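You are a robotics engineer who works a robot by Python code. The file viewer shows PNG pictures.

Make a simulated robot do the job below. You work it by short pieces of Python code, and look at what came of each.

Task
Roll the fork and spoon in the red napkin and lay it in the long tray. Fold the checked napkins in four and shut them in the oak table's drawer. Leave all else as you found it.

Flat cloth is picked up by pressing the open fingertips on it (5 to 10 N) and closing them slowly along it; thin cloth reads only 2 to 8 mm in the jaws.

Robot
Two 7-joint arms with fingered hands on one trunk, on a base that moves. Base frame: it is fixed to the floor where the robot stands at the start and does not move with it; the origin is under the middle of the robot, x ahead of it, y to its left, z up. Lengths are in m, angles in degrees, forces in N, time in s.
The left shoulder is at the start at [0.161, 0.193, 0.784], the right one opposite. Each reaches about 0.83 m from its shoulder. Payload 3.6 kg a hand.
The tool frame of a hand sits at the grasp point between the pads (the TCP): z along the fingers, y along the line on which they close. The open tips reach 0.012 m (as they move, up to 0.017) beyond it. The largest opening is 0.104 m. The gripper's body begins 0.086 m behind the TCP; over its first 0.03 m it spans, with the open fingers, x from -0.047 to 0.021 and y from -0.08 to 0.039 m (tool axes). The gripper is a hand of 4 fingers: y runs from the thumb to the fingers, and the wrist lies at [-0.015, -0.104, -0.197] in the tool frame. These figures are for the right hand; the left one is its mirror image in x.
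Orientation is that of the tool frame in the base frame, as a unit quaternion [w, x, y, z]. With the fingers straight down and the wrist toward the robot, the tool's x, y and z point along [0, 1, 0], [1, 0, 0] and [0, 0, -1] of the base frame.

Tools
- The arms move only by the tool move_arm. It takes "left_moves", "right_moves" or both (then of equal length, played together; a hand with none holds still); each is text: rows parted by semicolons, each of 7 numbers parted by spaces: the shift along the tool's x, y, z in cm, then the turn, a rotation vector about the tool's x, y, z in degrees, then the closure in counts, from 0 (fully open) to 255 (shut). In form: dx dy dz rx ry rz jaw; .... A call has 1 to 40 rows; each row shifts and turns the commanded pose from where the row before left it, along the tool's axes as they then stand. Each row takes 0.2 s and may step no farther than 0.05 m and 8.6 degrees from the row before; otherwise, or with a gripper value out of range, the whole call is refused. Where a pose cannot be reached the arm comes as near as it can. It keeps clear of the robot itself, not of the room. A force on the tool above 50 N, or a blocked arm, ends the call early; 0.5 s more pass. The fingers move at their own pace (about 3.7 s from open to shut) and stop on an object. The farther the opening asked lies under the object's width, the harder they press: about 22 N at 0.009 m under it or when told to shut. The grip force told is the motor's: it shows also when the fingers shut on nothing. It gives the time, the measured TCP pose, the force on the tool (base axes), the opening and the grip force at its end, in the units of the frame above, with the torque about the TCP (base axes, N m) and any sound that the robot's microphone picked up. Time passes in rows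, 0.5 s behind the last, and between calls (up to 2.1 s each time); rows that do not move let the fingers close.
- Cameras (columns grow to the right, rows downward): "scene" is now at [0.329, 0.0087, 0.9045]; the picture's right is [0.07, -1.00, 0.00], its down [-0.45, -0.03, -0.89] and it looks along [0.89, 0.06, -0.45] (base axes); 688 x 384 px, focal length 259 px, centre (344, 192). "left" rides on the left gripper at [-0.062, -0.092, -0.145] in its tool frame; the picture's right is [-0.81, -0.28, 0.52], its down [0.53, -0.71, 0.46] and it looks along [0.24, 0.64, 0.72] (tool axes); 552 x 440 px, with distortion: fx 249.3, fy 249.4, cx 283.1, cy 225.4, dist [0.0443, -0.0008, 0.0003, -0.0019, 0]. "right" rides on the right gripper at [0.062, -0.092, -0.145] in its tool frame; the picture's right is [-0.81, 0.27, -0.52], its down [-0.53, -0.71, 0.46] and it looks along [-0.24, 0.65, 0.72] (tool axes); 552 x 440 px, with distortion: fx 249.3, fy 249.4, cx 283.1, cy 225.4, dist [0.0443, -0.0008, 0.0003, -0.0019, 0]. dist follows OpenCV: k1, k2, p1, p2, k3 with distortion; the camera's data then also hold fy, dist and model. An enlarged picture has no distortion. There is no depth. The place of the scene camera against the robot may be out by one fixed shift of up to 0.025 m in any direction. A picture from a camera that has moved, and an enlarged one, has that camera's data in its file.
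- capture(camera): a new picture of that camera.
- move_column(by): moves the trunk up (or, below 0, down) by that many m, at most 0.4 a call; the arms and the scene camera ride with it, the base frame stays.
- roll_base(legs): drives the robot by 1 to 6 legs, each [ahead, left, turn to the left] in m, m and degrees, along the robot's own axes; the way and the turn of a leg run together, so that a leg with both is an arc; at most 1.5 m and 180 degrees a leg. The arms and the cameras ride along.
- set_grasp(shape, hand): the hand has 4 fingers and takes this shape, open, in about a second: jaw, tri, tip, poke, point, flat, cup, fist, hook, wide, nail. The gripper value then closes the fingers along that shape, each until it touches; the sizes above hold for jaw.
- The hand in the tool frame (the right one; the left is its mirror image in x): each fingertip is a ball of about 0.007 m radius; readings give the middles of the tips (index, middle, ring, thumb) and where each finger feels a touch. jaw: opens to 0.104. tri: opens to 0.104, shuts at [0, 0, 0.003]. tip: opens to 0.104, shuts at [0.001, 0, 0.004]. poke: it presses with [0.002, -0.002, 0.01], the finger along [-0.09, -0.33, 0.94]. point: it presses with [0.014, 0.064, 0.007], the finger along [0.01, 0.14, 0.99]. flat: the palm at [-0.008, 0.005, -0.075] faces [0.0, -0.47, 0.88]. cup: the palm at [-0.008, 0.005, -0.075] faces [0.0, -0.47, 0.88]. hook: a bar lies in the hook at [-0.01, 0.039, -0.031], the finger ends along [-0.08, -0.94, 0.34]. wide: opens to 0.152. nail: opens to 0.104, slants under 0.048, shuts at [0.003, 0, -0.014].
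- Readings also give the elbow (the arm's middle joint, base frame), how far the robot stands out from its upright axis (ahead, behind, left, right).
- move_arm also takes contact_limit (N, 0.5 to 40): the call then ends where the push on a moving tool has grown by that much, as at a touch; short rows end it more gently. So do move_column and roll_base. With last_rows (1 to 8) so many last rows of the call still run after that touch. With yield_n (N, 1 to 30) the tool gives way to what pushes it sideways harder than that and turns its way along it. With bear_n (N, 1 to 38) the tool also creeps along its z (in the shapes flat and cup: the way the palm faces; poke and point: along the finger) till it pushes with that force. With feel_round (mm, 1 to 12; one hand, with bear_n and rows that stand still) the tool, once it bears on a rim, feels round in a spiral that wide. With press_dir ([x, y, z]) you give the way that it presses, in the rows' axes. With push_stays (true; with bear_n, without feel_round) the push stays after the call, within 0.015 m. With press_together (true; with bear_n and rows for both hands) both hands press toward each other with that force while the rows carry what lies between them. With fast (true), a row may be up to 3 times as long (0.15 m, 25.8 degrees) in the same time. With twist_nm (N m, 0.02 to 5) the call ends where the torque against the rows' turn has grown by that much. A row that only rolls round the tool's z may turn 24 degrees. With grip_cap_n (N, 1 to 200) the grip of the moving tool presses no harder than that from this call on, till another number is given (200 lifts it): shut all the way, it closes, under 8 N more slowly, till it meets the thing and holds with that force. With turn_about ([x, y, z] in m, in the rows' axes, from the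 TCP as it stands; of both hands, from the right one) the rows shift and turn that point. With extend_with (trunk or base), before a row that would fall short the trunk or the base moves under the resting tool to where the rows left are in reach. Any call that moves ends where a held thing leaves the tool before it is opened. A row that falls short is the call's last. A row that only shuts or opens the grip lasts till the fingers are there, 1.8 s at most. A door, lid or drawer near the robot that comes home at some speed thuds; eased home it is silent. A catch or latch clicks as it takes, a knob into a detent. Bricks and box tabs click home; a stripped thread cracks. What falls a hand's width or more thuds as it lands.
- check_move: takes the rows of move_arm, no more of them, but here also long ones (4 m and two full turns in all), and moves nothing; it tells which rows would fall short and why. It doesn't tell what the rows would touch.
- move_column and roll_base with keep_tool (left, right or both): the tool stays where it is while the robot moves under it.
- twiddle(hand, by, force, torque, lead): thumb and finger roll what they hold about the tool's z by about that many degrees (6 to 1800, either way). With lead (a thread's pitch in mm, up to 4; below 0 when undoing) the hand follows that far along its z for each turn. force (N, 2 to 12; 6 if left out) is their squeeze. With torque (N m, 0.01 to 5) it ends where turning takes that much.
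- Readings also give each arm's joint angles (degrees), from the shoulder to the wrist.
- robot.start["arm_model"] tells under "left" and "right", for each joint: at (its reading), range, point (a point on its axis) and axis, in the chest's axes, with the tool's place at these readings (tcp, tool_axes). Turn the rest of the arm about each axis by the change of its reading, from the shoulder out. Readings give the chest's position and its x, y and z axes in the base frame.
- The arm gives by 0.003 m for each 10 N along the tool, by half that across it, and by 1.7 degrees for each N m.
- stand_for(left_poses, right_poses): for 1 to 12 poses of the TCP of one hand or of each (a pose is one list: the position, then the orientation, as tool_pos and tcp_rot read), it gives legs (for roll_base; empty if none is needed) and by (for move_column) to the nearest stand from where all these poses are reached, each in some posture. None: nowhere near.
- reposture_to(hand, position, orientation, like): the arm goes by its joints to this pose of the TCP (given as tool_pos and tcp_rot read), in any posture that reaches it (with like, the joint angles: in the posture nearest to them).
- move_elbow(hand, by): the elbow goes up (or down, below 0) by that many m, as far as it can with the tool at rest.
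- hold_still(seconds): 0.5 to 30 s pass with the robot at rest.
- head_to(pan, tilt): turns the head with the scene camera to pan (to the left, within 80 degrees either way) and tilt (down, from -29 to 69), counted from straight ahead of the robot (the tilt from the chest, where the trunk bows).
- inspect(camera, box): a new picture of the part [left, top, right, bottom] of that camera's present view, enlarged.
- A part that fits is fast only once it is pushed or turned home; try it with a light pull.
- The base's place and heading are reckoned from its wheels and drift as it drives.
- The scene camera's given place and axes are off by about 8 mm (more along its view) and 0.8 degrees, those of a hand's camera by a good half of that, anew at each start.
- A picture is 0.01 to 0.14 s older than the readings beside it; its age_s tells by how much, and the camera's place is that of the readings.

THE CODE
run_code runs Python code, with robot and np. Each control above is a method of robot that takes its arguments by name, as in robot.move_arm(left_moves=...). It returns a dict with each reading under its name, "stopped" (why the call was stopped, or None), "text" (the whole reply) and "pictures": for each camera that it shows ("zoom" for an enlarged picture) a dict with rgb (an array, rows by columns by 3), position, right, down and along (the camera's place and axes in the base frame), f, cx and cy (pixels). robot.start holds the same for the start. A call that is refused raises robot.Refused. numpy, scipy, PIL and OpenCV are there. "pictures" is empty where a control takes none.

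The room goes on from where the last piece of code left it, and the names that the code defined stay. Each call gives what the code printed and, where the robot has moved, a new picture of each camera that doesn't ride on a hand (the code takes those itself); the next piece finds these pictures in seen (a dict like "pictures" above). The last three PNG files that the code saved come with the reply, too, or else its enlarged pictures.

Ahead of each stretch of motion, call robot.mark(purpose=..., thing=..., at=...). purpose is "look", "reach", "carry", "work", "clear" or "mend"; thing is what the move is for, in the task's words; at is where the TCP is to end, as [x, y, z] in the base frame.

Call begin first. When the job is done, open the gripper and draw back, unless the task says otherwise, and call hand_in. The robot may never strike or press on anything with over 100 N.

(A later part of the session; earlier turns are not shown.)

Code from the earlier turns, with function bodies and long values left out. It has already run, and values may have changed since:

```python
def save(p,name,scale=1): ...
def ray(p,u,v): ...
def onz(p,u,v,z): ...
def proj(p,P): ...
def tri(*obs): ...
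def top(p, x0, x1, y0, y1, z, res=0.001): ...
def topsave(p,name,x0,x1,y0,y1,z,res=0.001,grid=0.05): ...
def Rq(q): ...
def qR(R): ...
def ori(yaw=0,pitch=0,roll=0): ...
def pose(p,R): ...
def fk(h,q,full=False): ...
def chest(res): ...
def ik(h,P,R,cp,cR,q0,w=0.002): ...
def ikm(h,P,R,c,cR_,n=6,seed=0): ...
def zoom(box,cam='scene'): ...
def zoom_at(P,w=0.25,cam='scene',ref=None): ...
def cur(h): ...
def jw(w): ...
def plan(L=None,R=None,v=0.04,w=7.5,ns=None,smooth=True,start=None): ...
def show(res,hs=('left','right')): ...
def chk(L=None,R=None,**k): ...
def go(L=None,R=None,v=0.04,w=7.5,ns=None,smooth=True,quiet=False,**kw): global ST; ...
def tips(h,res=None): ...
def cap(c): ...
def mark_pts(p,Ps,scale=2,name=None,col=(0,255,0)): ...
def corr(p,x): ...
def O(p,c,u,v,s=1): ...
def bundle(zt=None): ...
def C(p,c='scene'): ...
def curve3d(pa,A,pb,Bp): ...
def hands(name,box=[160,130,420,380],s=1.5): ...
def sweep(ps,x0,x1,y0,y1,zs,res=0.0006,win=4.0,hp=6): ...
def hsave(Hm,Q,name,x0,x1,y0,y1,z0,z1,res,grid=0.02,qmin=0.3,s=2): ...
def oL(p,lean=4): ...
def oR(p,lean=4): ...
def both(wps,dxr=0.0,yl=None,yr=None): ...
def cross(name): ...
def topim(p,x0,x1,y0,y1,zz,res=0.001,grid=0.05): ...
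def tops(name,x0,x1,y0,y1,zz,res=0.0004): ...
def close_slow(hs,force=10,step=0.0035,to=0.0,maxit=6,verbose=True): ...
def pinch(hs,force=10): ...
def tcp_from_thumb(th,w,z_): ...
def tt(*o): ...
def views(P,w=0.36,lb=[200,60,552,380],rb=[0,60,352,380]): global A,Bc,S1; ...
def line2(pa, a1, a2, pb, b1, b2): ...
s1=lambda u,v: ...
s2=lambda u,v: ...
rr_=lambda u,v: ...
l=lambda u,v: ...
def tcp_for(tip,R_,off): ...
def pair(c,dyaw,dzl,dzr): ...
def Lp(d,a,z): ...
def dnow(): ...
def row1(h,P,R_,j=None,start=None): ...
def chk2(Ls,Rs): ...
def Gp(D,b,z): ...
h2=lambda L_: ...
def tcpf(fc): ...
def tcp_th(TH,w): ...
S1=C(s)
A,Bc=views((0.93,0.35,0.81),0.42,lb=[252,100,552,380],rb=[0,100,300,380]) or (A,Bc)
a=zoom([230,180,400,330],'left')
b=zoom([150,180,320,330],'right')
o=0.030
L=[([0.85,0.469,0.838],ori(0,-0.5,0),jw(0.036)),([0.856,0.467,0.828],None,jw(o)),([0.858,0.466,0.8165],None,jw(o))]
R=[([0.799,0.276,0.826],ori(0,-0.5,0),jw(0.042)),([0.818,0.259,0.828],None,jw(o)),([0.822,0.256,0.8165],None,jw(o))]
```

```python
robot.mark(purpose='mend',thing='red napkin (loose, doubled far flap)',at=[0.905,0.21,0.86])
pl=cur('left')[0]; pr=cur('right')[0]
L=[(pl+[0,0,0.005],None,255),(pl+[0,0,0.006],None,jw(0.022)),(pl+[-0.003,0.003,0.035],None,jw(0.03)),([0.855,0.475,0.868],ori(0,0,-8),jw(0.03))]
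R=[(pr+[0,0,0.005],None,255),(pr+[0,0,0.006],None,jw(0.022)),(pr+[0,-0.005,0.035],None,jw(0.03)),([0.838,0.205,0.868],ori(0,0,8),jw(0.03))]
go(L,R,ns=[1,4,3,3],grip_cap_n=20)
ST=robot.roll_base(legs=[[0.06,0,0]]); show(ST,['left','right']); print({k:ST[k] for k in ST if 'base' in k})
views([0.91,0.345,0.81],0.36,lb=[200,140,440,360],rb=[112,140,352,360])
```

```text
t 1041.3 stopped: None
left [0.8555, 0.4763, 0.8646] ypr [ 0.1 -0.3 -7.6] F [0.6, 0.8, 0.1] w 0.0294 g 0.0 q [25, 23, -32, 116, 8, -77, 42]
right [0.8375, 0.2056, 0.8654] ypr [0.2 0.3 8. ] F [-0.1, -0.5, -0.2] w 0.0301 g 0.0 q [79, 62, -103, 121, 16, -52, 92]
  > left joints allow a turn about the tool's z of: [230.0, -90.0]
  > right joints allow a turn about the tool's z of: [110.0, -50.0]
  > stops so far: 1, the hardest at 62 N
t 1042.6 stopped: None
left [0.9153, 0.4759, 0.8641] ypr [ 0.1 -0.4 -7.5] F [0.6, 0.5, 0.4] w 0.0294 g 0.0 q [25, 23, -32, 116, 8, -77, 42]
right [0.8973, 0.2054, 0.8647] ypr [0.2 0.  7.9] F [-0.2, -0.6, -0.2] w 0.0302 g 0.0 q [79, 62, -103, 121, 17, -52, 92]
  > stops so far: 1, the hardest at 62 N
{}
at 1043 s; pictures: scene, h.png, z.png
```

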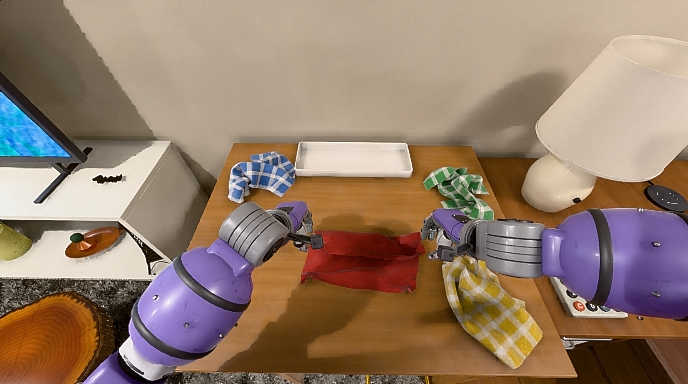

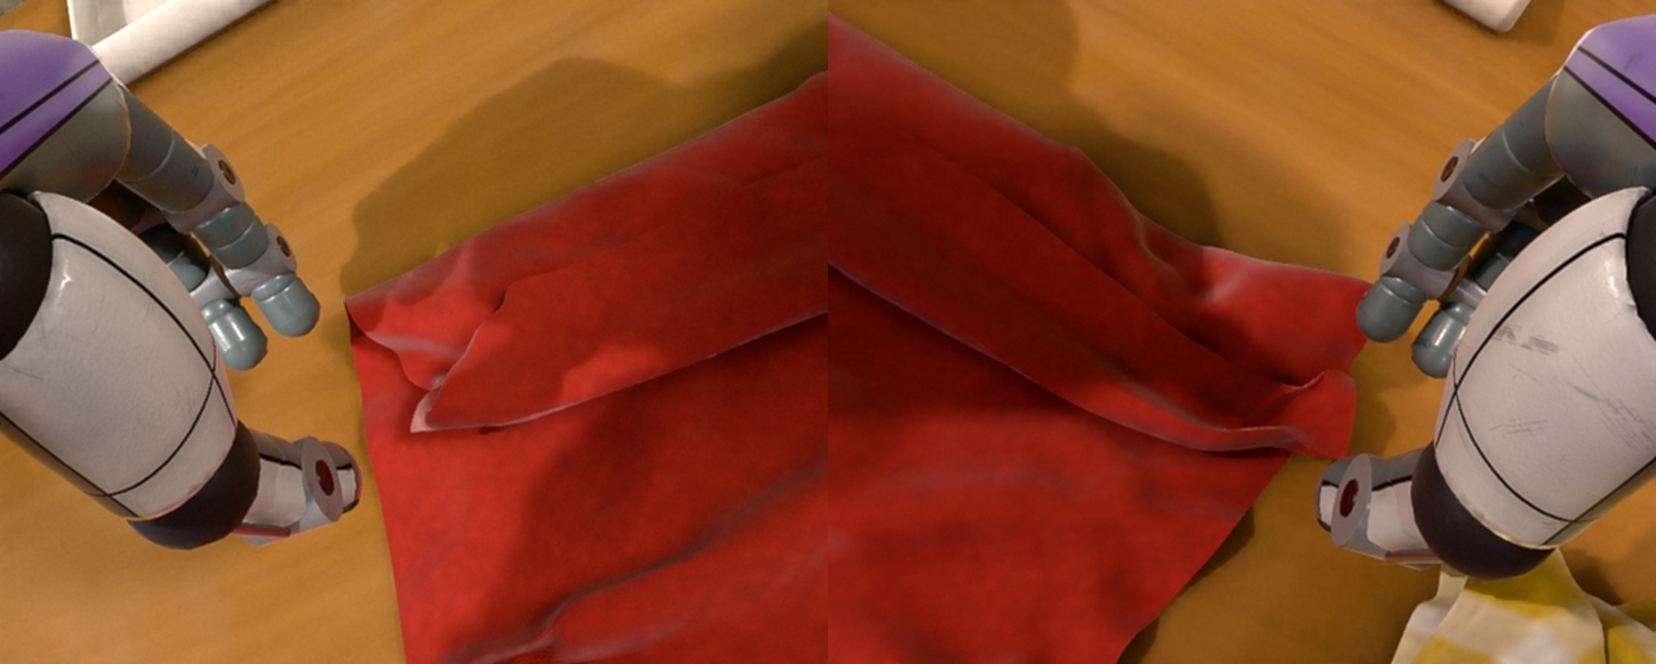

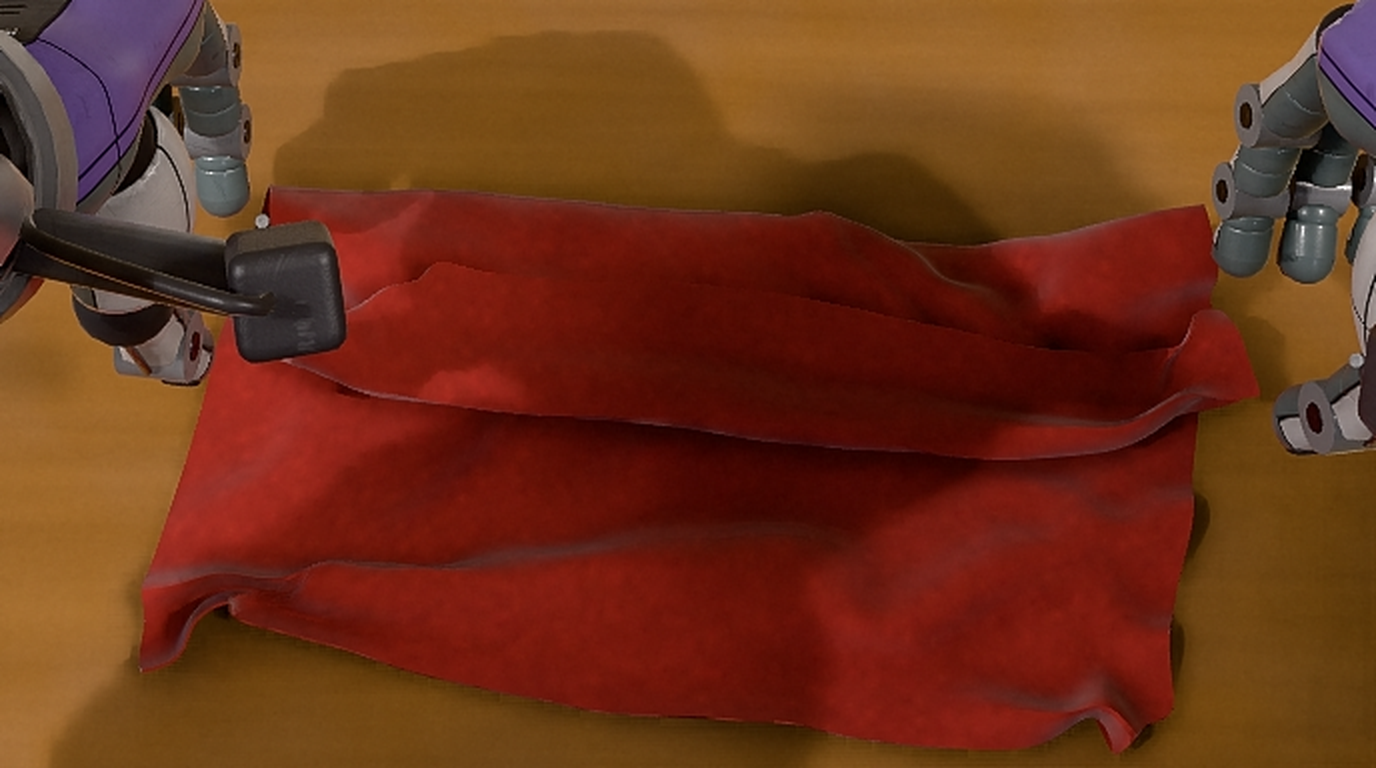

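```python
def ha(l): return [(u/1.5,v/1.5) for u,v in l]
def hb(l): return [((u-828)/1.5,v/1.5) for u,v in l]
print('right tip',tt((Bc,(1347-828)/1.5,458/1.5),(S1,1258/2,397/2)))
print('right curl top',tt((Bc,(1335-828)/1.5,370/1.5),(S1,1200/2,310/2)))
print('right hem kink',tt((Bc,(1300-828)/1.5,386/1.5),(S1,1172/2,348/2)))
print('left kink',tt((A,508/1.5,283/1.5),(S1,432/2,266/2)))
print('far fold L',tt((A,345/1.5,301/1.5),(S1,270/2,187/2)))
cr=h2([(285,360),(330,382),(375,395),(500,412),(700,433),(900,452),(1020,459),(1110,448),(1150,430),(1185,412),(1258,397)])
print(curve3d(A,ha([(411,432),(480,429),(540,415),(600,395),(700,360),(820,315)]),S1,cr))
print(curve3d(Bc,hb([(830,265),(950,335),(1080,410),(1180,447),(1240,453),(1290,450)]),S1,cr))
a=zoom([290,220,390,300],'left'); save(a,'a.png',2); A2=C(a,'left')
b=zoom([200,225,300,305],'right'); save(b,'b.png',2); B2=C(b,'right')
topsave(S1,'top.png',0.78,1.0,0.17,0.53,0.803,0.0003,0.02)
```

```text
right tip ([0.9153, 0.1923, 0.7906], [0.0003, 0.0003])
right curl top ([0.932, 0.2089, 0.8082], [0.0001, 0.0001])
right hem kink ([0.9244, 0.2165, 0.8021], [0.0007, 0.0007])
left kink ([0.9306, 0.417, 0.8341], [0.0002, 0.0002])
far fold L ([0.9715, 0.4644, 0.8058], [0.0003, 0.0003])
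[(array([0.8891, 0.4516, 0.8645]), [0.0018, 0.0018]), (array([0.8994, 0.4416, 0.8295]), [0.0001, 0.0001]), (array([0.8959, 0.427 , 0.829 ]), [0.0002, 0.0002]), (array([0.8968, 0.4113, 0.822 ]), [0.0001, 0.0001]), (array([0.8963, 0.3851, 0.816 ]), [0.0, 0.0]), (array([0.8958, 0.3535, 0.8098]), [0.0, 0.0])]
[(array([0.8949, 0.3403, 0.8087]), [0.0, 0.0]), (array([0.8336, 0.2614, 0.9494]), [0.0, 0.0]), (array([0.8794, 0.2655, 0.8291]), [0.0, 0.0]), (array([0.8893, 0.241 , 0.8113]), [0.0009, 0.0009]), (array([0.9317, 0.2184, 0.7222]), [0.0, 0.0]), (array([0.9243, 0.2057, 0.7595]), [0.0, 0.0])]
at 1043 s; pictures: a.png, b.png, top.png
```

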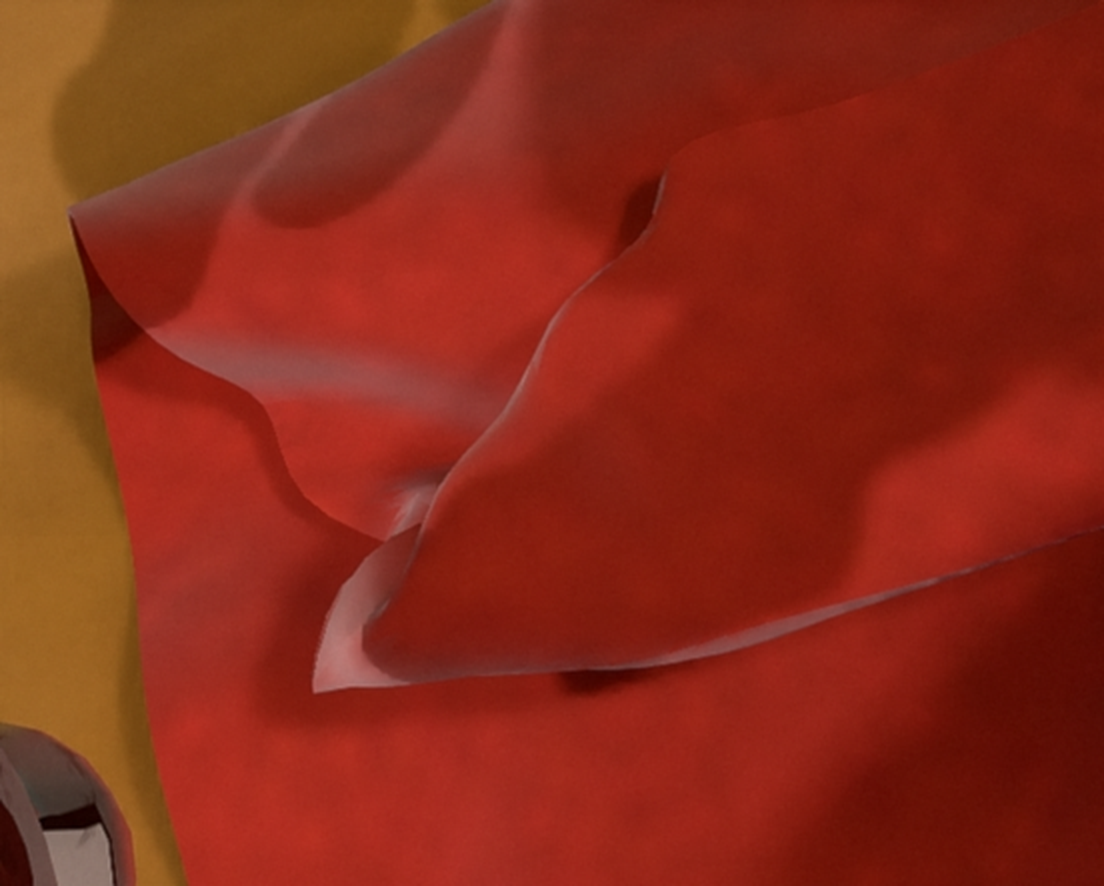

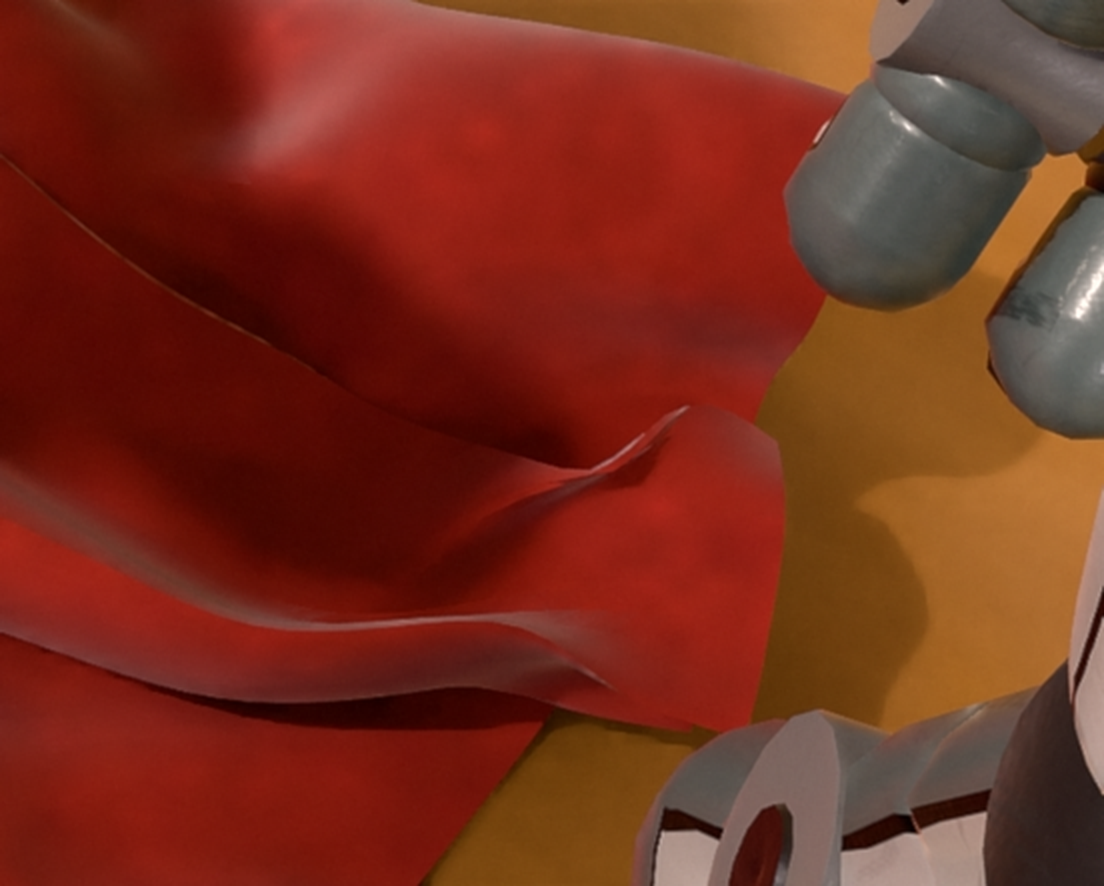

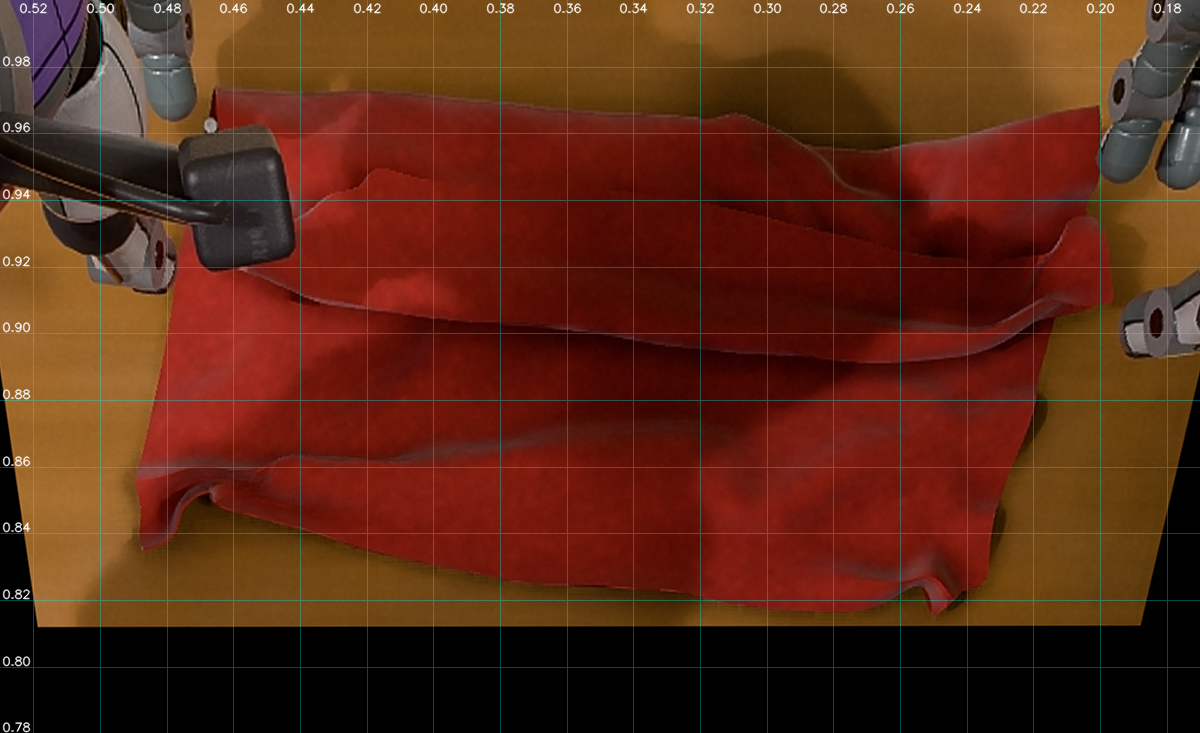

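```python
a=zoom_at([0.92,0.21,0.81],0.12,'left'); save(a,'a.png',2); A3=C(a,'left')
b=zoom_at([0.92,0.445,0.815],0.12,'right'); save(b,'b.png',2); B3=C(b,'right')
```

```text
at 1043 s; pictures: a.png, b.png
```

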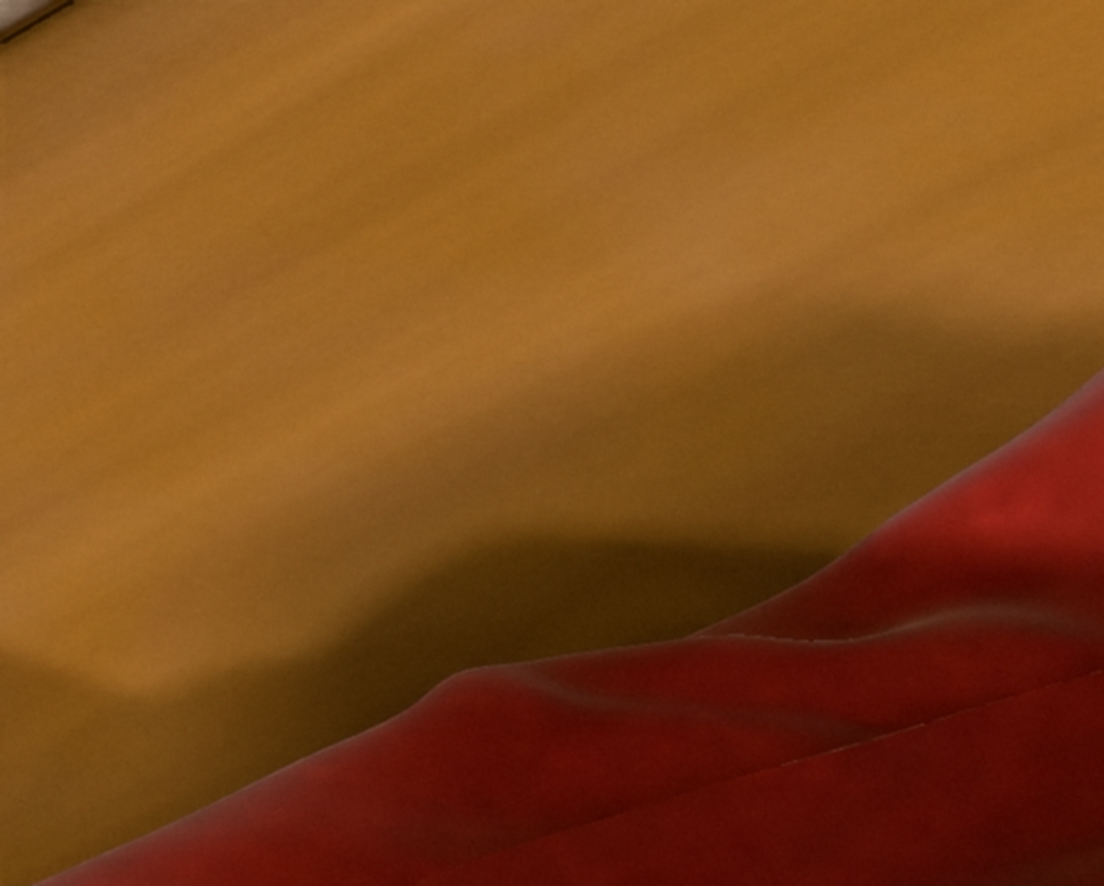

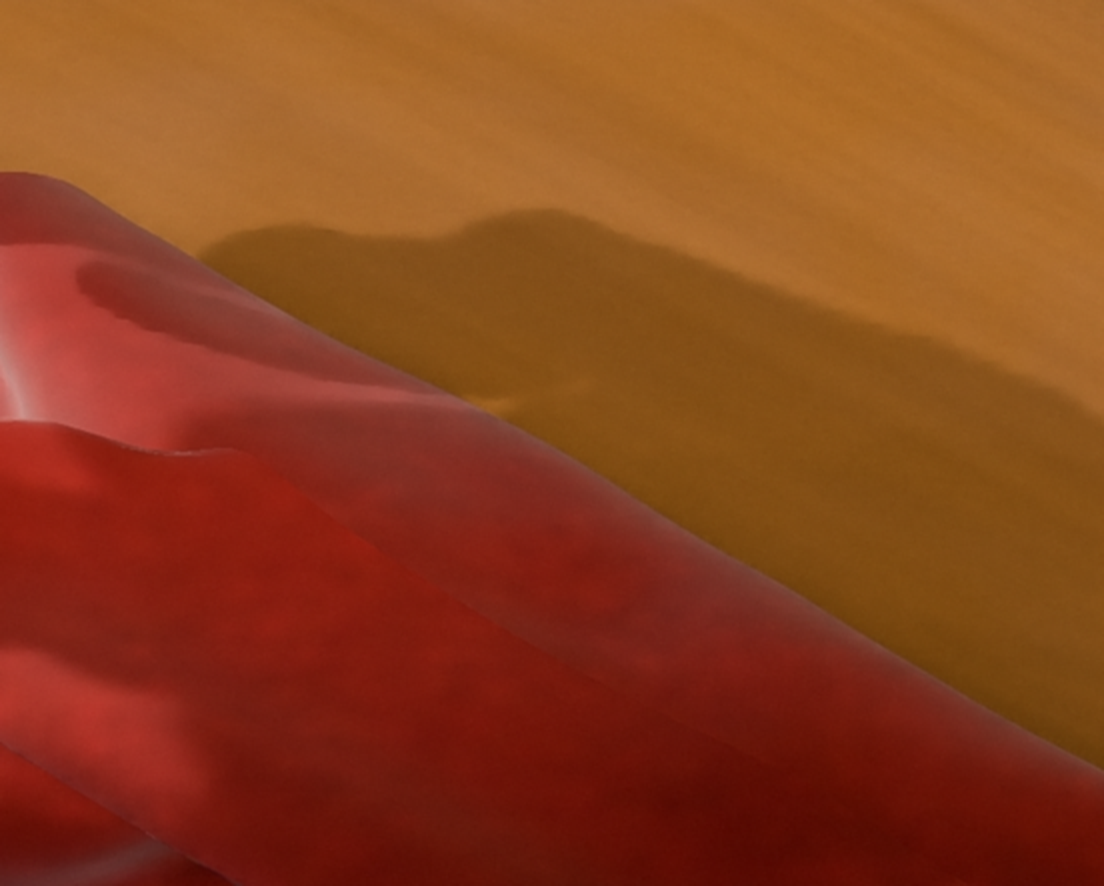

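```python
robot.mark(purpose='reach',thing='red napkin (far flap corners)',at=[0.921,0.209,0.845])
go([([0.911,0.456,0.852],ori(0,0,0),jw(0.026))],[([0.921,0.209,0.845],ori(0,0,0),jw(0.03))],ns=[4])
a=zoom([270,230,370,310],'left'); save(a,'a.png',2); A4=C(a,'left')
b=zoom([190,230,290,310],'right'); save(b,'b.png',2); B4=C(b,'right')
print('left kink',tt((A2,670/2,160/2),(B3,235/2,450/2)))
```

```text
t 1043.9 stopped: None
left [0.9101, 0.4559, 0.8528] ypr [ 0.   0.2 -0.2] F [0.7, 0.8, 0.5] w 0.026 g 0.1 q [27, 18, -38, 114, -3, -82, 42]
right [0.92, 0.2091, 0.8457] ypr [-0.1 -0.2 -0. ] F [-0.2, -0.5, 0.1] w 0.0302 g 0.0 q [79, 54, -103, 115, 18, -60, 89]
  > left joints allow a turn about the tool's z of: [230.0, -80.0]
  > right joints allow a turn about the tool's z of: [110.0, -50.0]
  > stops so far: 1, the hardest at 62 N
left kink ([0.9372, 0.4163, 0.8232], [0.0007, 0.0007])
at 1044 s; pictures: scene, a.png, b.png
```

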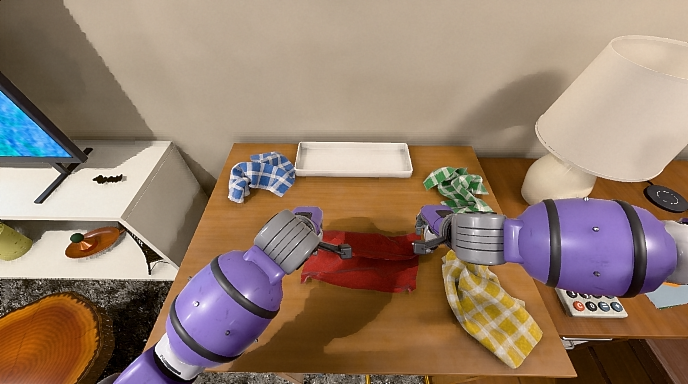

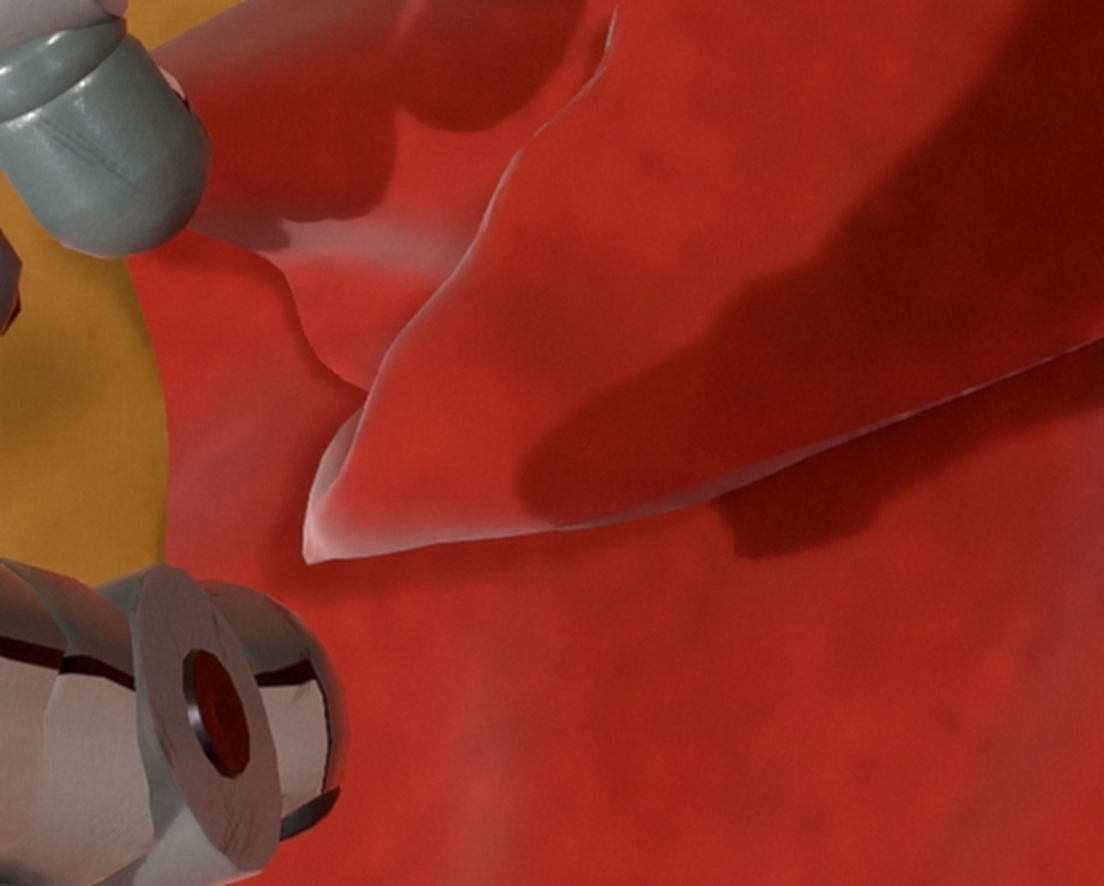

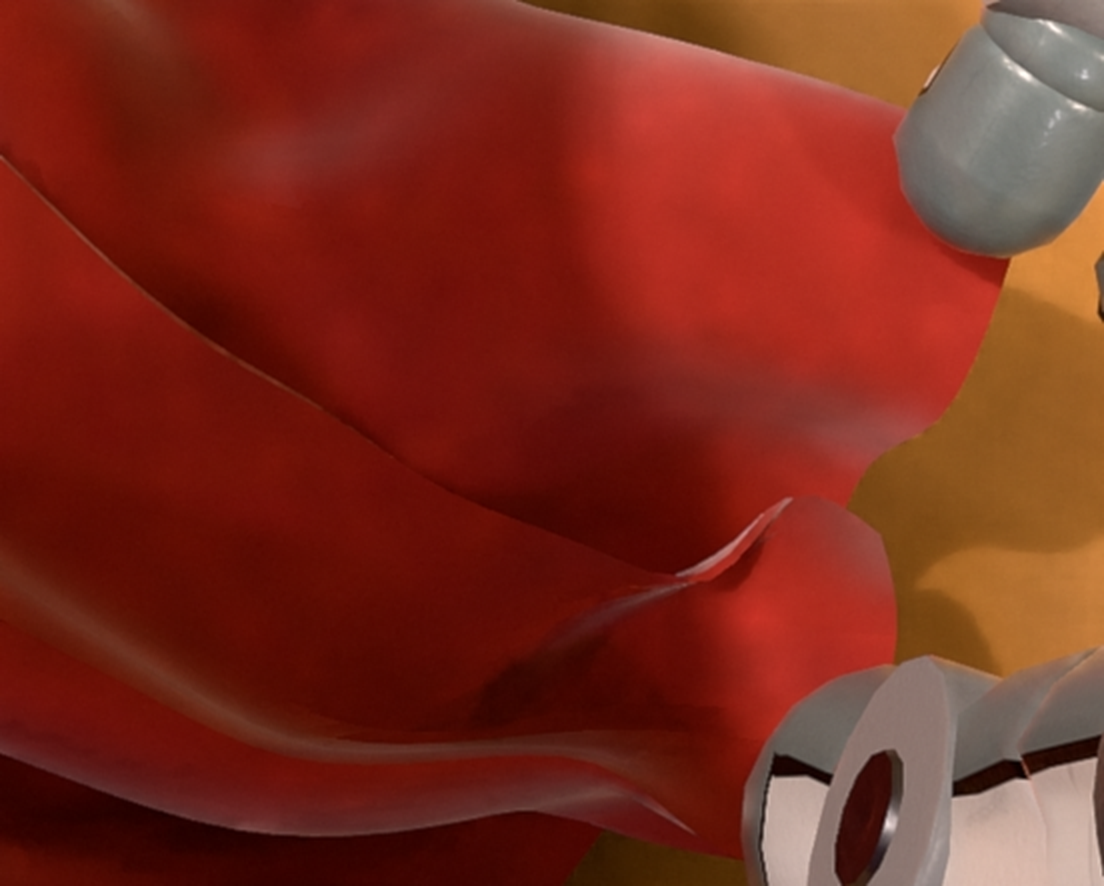

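```python
print('L tip',tt((A2,315/2,690/2),(A4,306/2,562/2)))
print('L flap hem kink',tt((A2,255/2,398/2),(A4,280/2,265/2)))
print('L hem',tt((A2,650/2,232/2),(A4,598/2,72/2)))
print('R curl top',tt((B2,686/2,406/2),(B4,787/2,498/2)))
print('R curl corner',tt((B2,778/2,443/2),(B4,880/2,532/2)))
print('R kink',tt((B2,590/2,470/2),(B4,680/2,576/2)))
print('R ridge end',tt((B2,612/2,688/2),(B4,692/2,830/2)))
print('cams',A2['position'].round(3),A4['position'].round(3),B2['position'].round(3),B4['position'].round(3))
for z in (0.803,0.81,0.815,0.82): print(z,onz(A4,306/2,562/2,z).round(4),onz(B4,787/2,498/2,z).round(4),onz(B4,880/2,532/2,z).round(4),onz(B2,750/2,725/2,z).round(4))
```

```text
L tip ([0.9157, 0.4604, 0.8108], [0.0, 0.0])
L flap hem kink ([0.9468, 0.4562, 0.8026], [0.0001, 0.0001])
L hem ([0.9318, 0.4205, 0.8232], [0.0002, 0.0002])
R curl top ([0.9244, 0.2125, 0.8196], [0.0, 0.0])
R curl corner ([0.9284, 0.2033, 0.8143], [0.0002, 0.0002])
R kink ([0.9151, 0.2178, 0.8201], [0.0, 0.0])
R ridge end ([0.9021, 0.2091, 0.8146], [0.0001, 0.0001])
cams [0.819 0.432 1.014] [0.813 0.394 0.995] [0.808 0.242 1.011] [0.832 0.266 0.986]
0.803 [0.9201 0.4633 0.803 ] [0.9337 0.2072 0.803 ] [0.935  0.1992 0.803 ] [0.9097 0.1953 0.803 ]
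0.81 [0.9162 0.4607 0.81  ] [0.9298 0.2095 0.81  ] [0.9311 0.2017 0.81  ] [0.9063 0.1969 0.81  ]
0.815 [0.9134 0.4589 0.815 ] [0.927  0.2111 0.815 ] [0.9282 0.2035 0.815 ] [0.9039 0.198  0.815 ]
0.82 [0.9106 0.4571 0.82  ] [0.9242 0.2127 0.82  ] [0.9254 0.2053 0.82  ] [0.9014 0.1991 0.82  ]
at 1044 s; pictures: none, as the robot has not moved
```

```python
go([([0.918,0.451,0.828],None,jw(0.028)),([0.918,0.451,0.8175],None,None)],[([0.916,0.209,0.83],None,jw(0.033)),([0.916,0.209,0.819],None,None)],ns=[3,3],quiet=True)
hands('h0.png',[220,200,400,360],1.5)
robot.mark(purpose='work',thing='red napkin (pinch far flap corners)',at=[0.916,0.209,0.819])
go([(None,None,jw(0.012)),(None,None,255),(None,None)],[(None,None,jw(0.012)),(None,None,255),(None,None)],ns=[5,1,2],smooth=False,grip_cap_n=200)
print(ST['left_fingertips'],ST['right_fingertips'])
hands('h.png',[220,200,400,360],1.5)
```

```text
t 1047.8 stopped: None
left [0.9186, 0.4506, 0.8175] ypr [ 0.   0.2 -0.3] F [0.5, 0.4, 0.4] w 0.005 g 21.8 q [27, 17, -39, 106, -5, -75, 43]
right [0.9164, 0.2086, 0.8187] ypr [ 0.  -0.2  0. ] F [-0.1, -0.7, 0.0] w 0.0057 g 22.0 q [76, 52, -103, 111, 14, -57, 91]
  > left_mean force: [0.39, 0.71, 0.35]
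  > right_mean force: [-0.18, -0.79, 0.07]
  > left joints allow a turn about the tool's z of: [220.0, -100.0]
  > right joints allow a turn about the tool's z of: [120.0, -60.0]
  > stops so far: 1, the hardest at 62 N
[[-0.0055, 0.0121, 0.0034], [0.0105, 0.0075, 0.0019], [0.0278, 0.0057, -0.0002], [0.0009, 0.0013, -0.0015]] [[0.0084, 0.008, 0.0034], [-0.0101, 0.0058, 0.0009], [-0.0282, 0.0052, 0.0], [0.0001, 0.0023, -0.0015]]
at 1048 s; pictures: scene, h0.png, h.png
```

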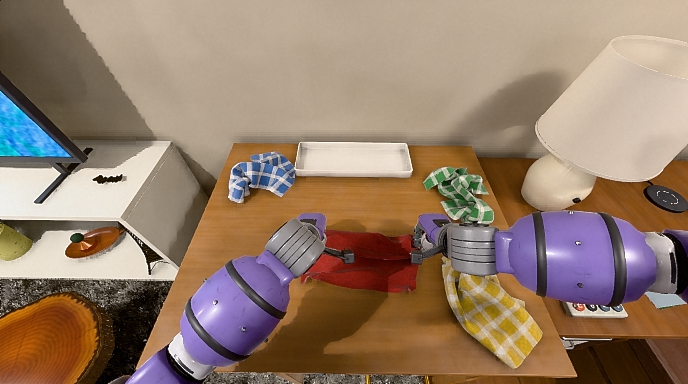

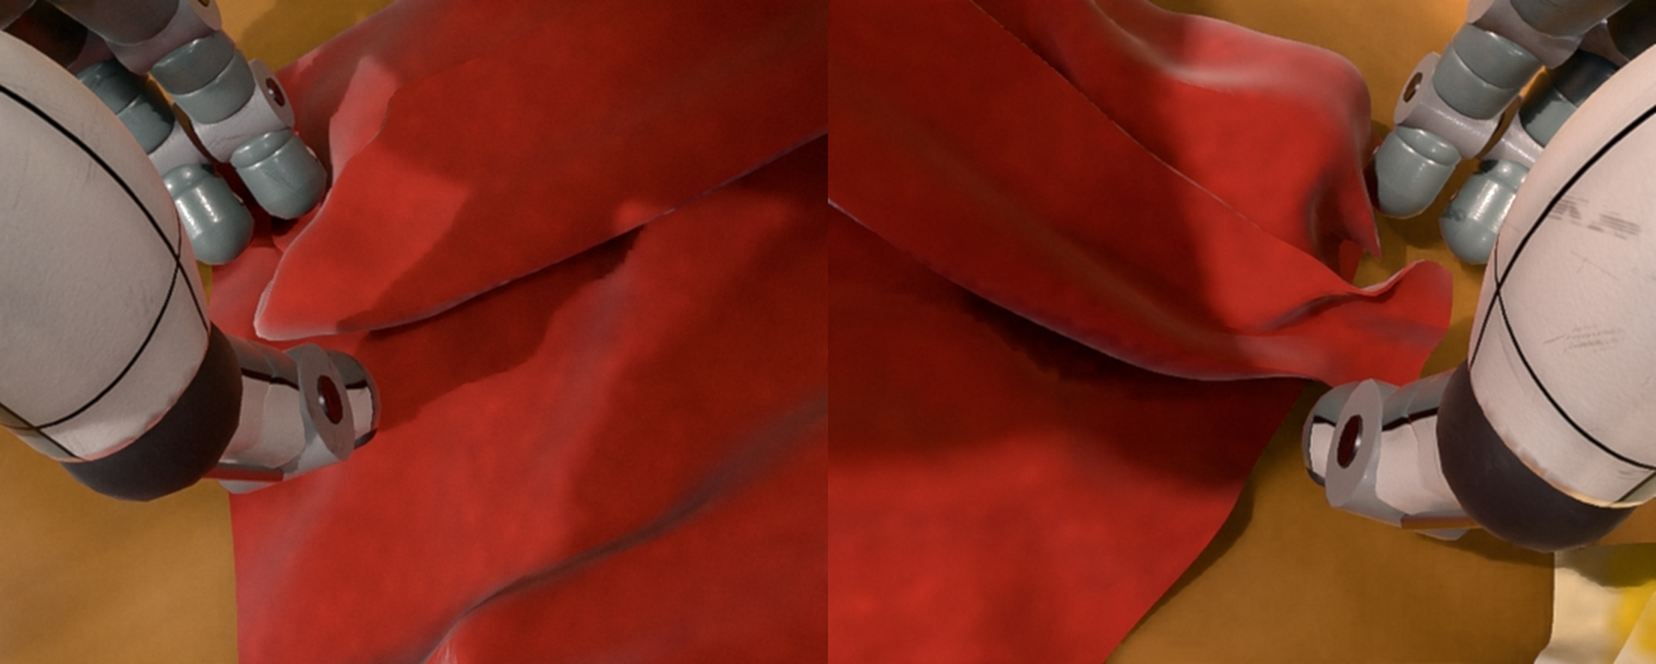

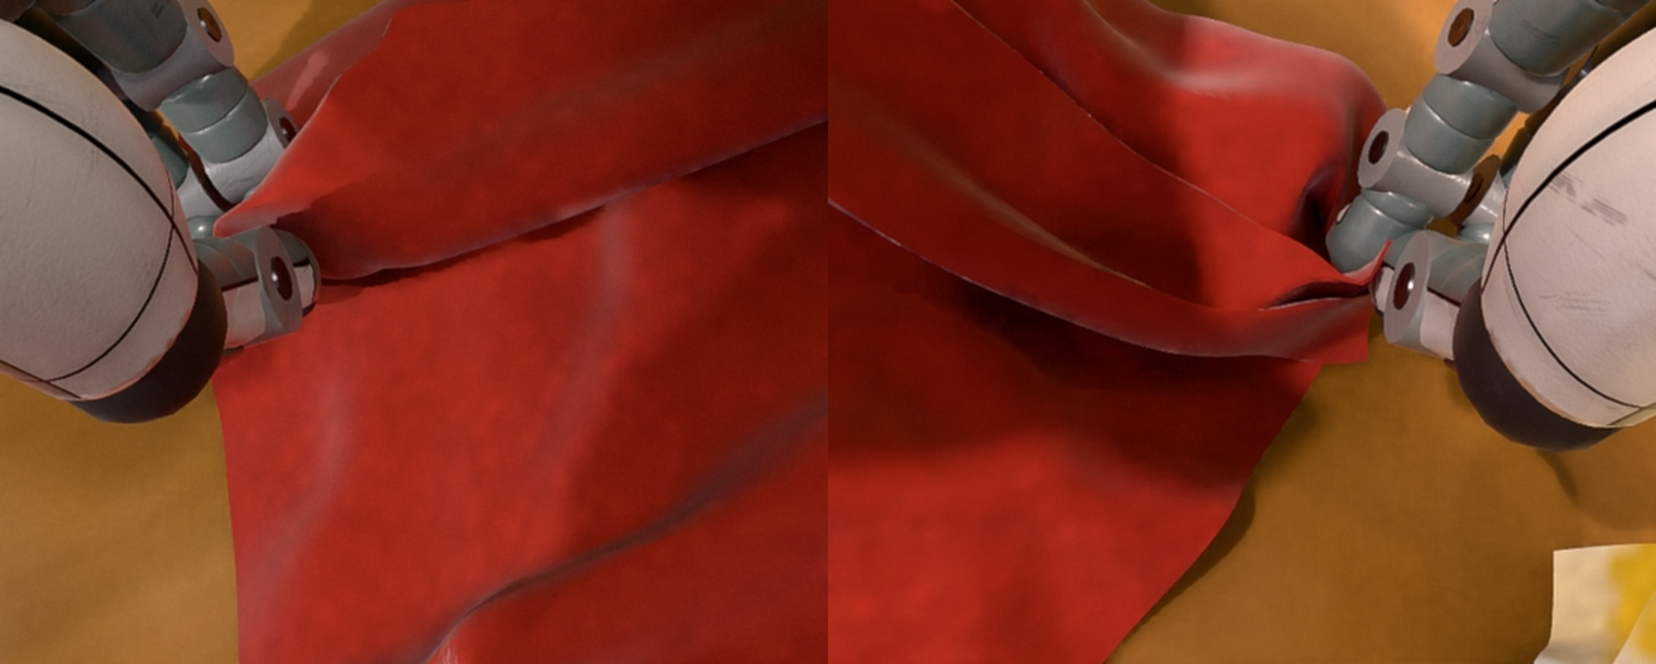

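```python
robot.mark(purpose='mend',thing='red napkin (open the far flap)',at=[0.965,0.205,0.89])
go([([0.919,0.451,0.83],None,255),([0.935,0.453,0.862],None,None),([0.972,0.455,0.882],None,None)],[([0.917,0.208,0.831],None,255),([0.93,0.207,0.864],None,None),([0.96,0.205,0.888],None,None)],ns=[3,4,4],grip_cap_n=20)
views([0.93,0.335,0.83],0.36,lb=[220,140,552,400],rb=[0,140,332,400])
```

```text
t 1050.8 stopped: None
left [0.9716, 0.4554, 0.8818] ypr [ 0.   0.1 -0.2] F [0.4, 0.2, 0.0] w 0.0029 g 20.0 q [37, 15, -35, 105, 2, -83, 38]
right [0.9599, 0.2059, 0.8882] ypr [ 0.  -0.1  0.1] F [-0.2, -0.7, -0.2] w 0.0036 g 19.8 q [86, 53, -100, 112, 28, -59, 82]
  > left joints allow a turn about the tool's z of: [170.0, -90.0]
  > right joints allow a turn about the tool's z of: [120.0, -40.0]
  > stops so far: 1, the hardest at 62 N
at 1051 s; pictures: scene, h.png, z.png
```

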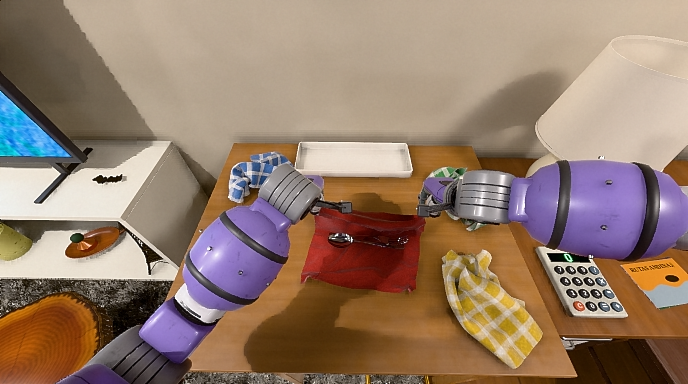

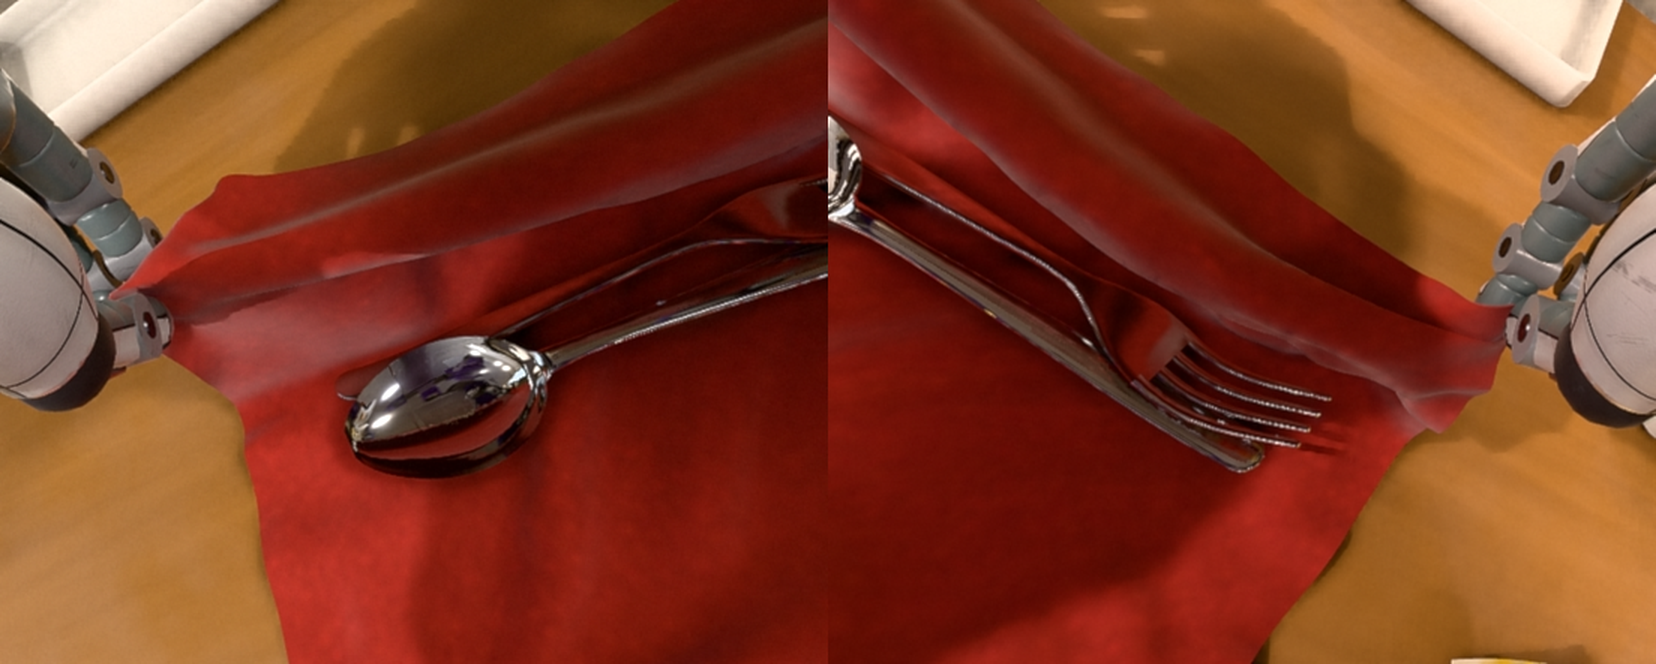

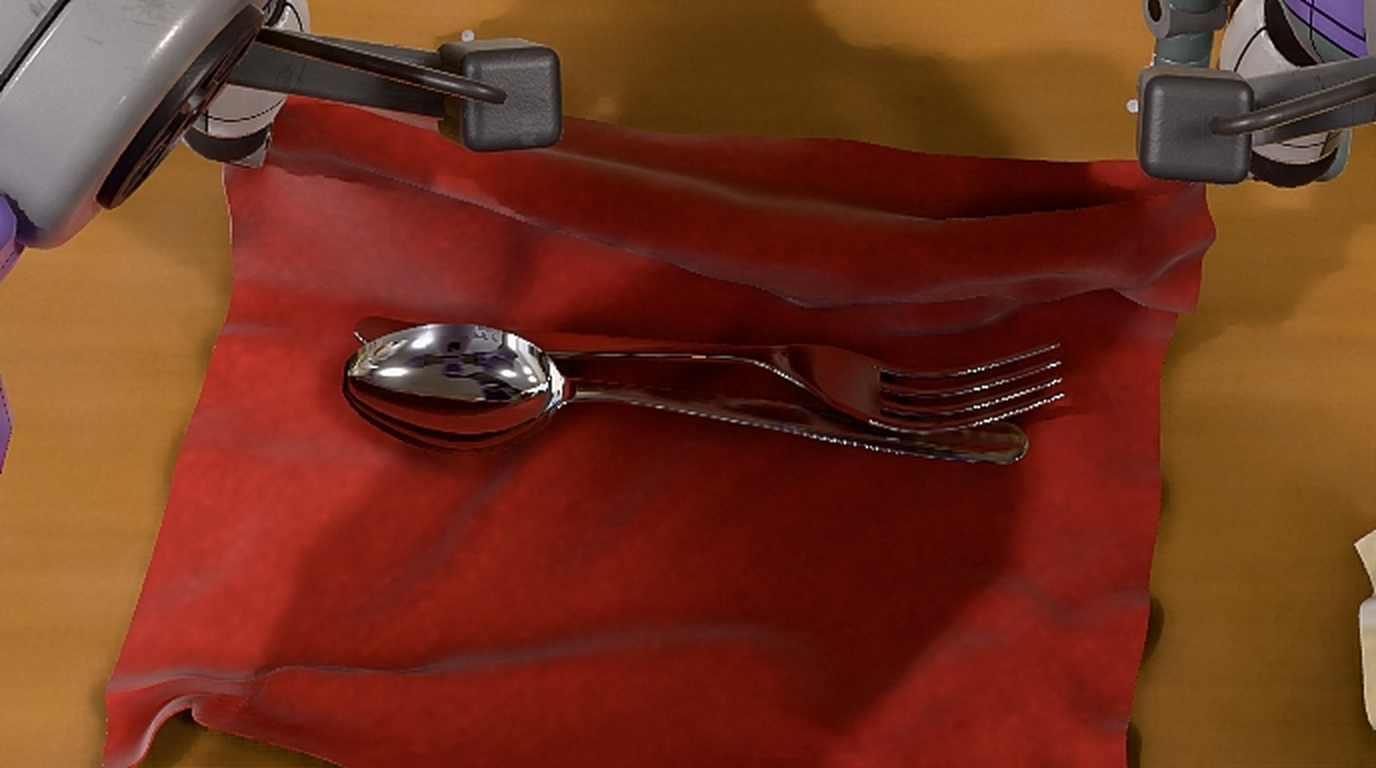

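```python
L=[([1.025,0.453,0.868],ori(0,3,0),None),([1.066,0.45,0.826],ori(0,6,0),None)]
R=[([1.012,0.202,0.872],ori(0,3,0),None),([1.058,0.198,0.826],ori(0,6,0),None)]
m,e,n=plan(L,R,ns=[4,5]); print(robot.check_move(**m)['text'][:200])
go(L,R,ns=[4,5])
views([0.96,0.335,0.81],0.44,lb=[220,160,552,440],rb=[0,160,332,440])
topsave(S1,'top.png',0.80,1.12,0.15,0.53,0.803,0.0004,0.02)
```

```text
every row is in reach
left fingertips at the last pose, as now bent (base frame): [[1.077, 0.443, 0.822], [1.072, 0.461, 0.824], [1.07, 0.478, 0.826], [1.068, 0.45, 0.827]]
right fingertips at the las
t 1053.4 stopped: None
left [1.0661, 0.4501, 0.8257] ypr [-0.1  5.8  0.4] F [0.1, 0.3, 0.8] w 0.0029 g 19.7 q [47, 11, -41, 76, 0, -60, 42]
right [1.0586, 0.1972, 0.8262] ypr [-0.2  6.2  0. ] F [-0.1, -0.4, -0.3] w 0.0036 g 19.7 q [80, 41, -100, 83, 22, -42, 81]
  > left joints allow a turn about the tool's z of: [90.0, -80.0]
  > right joints allow a turn about the tool's z of: [110.0, -40.0]
  > stops so far: 1, the hardest at 62 N
at 1054 s; pictures: scene, h.png, z.png, top.png
```

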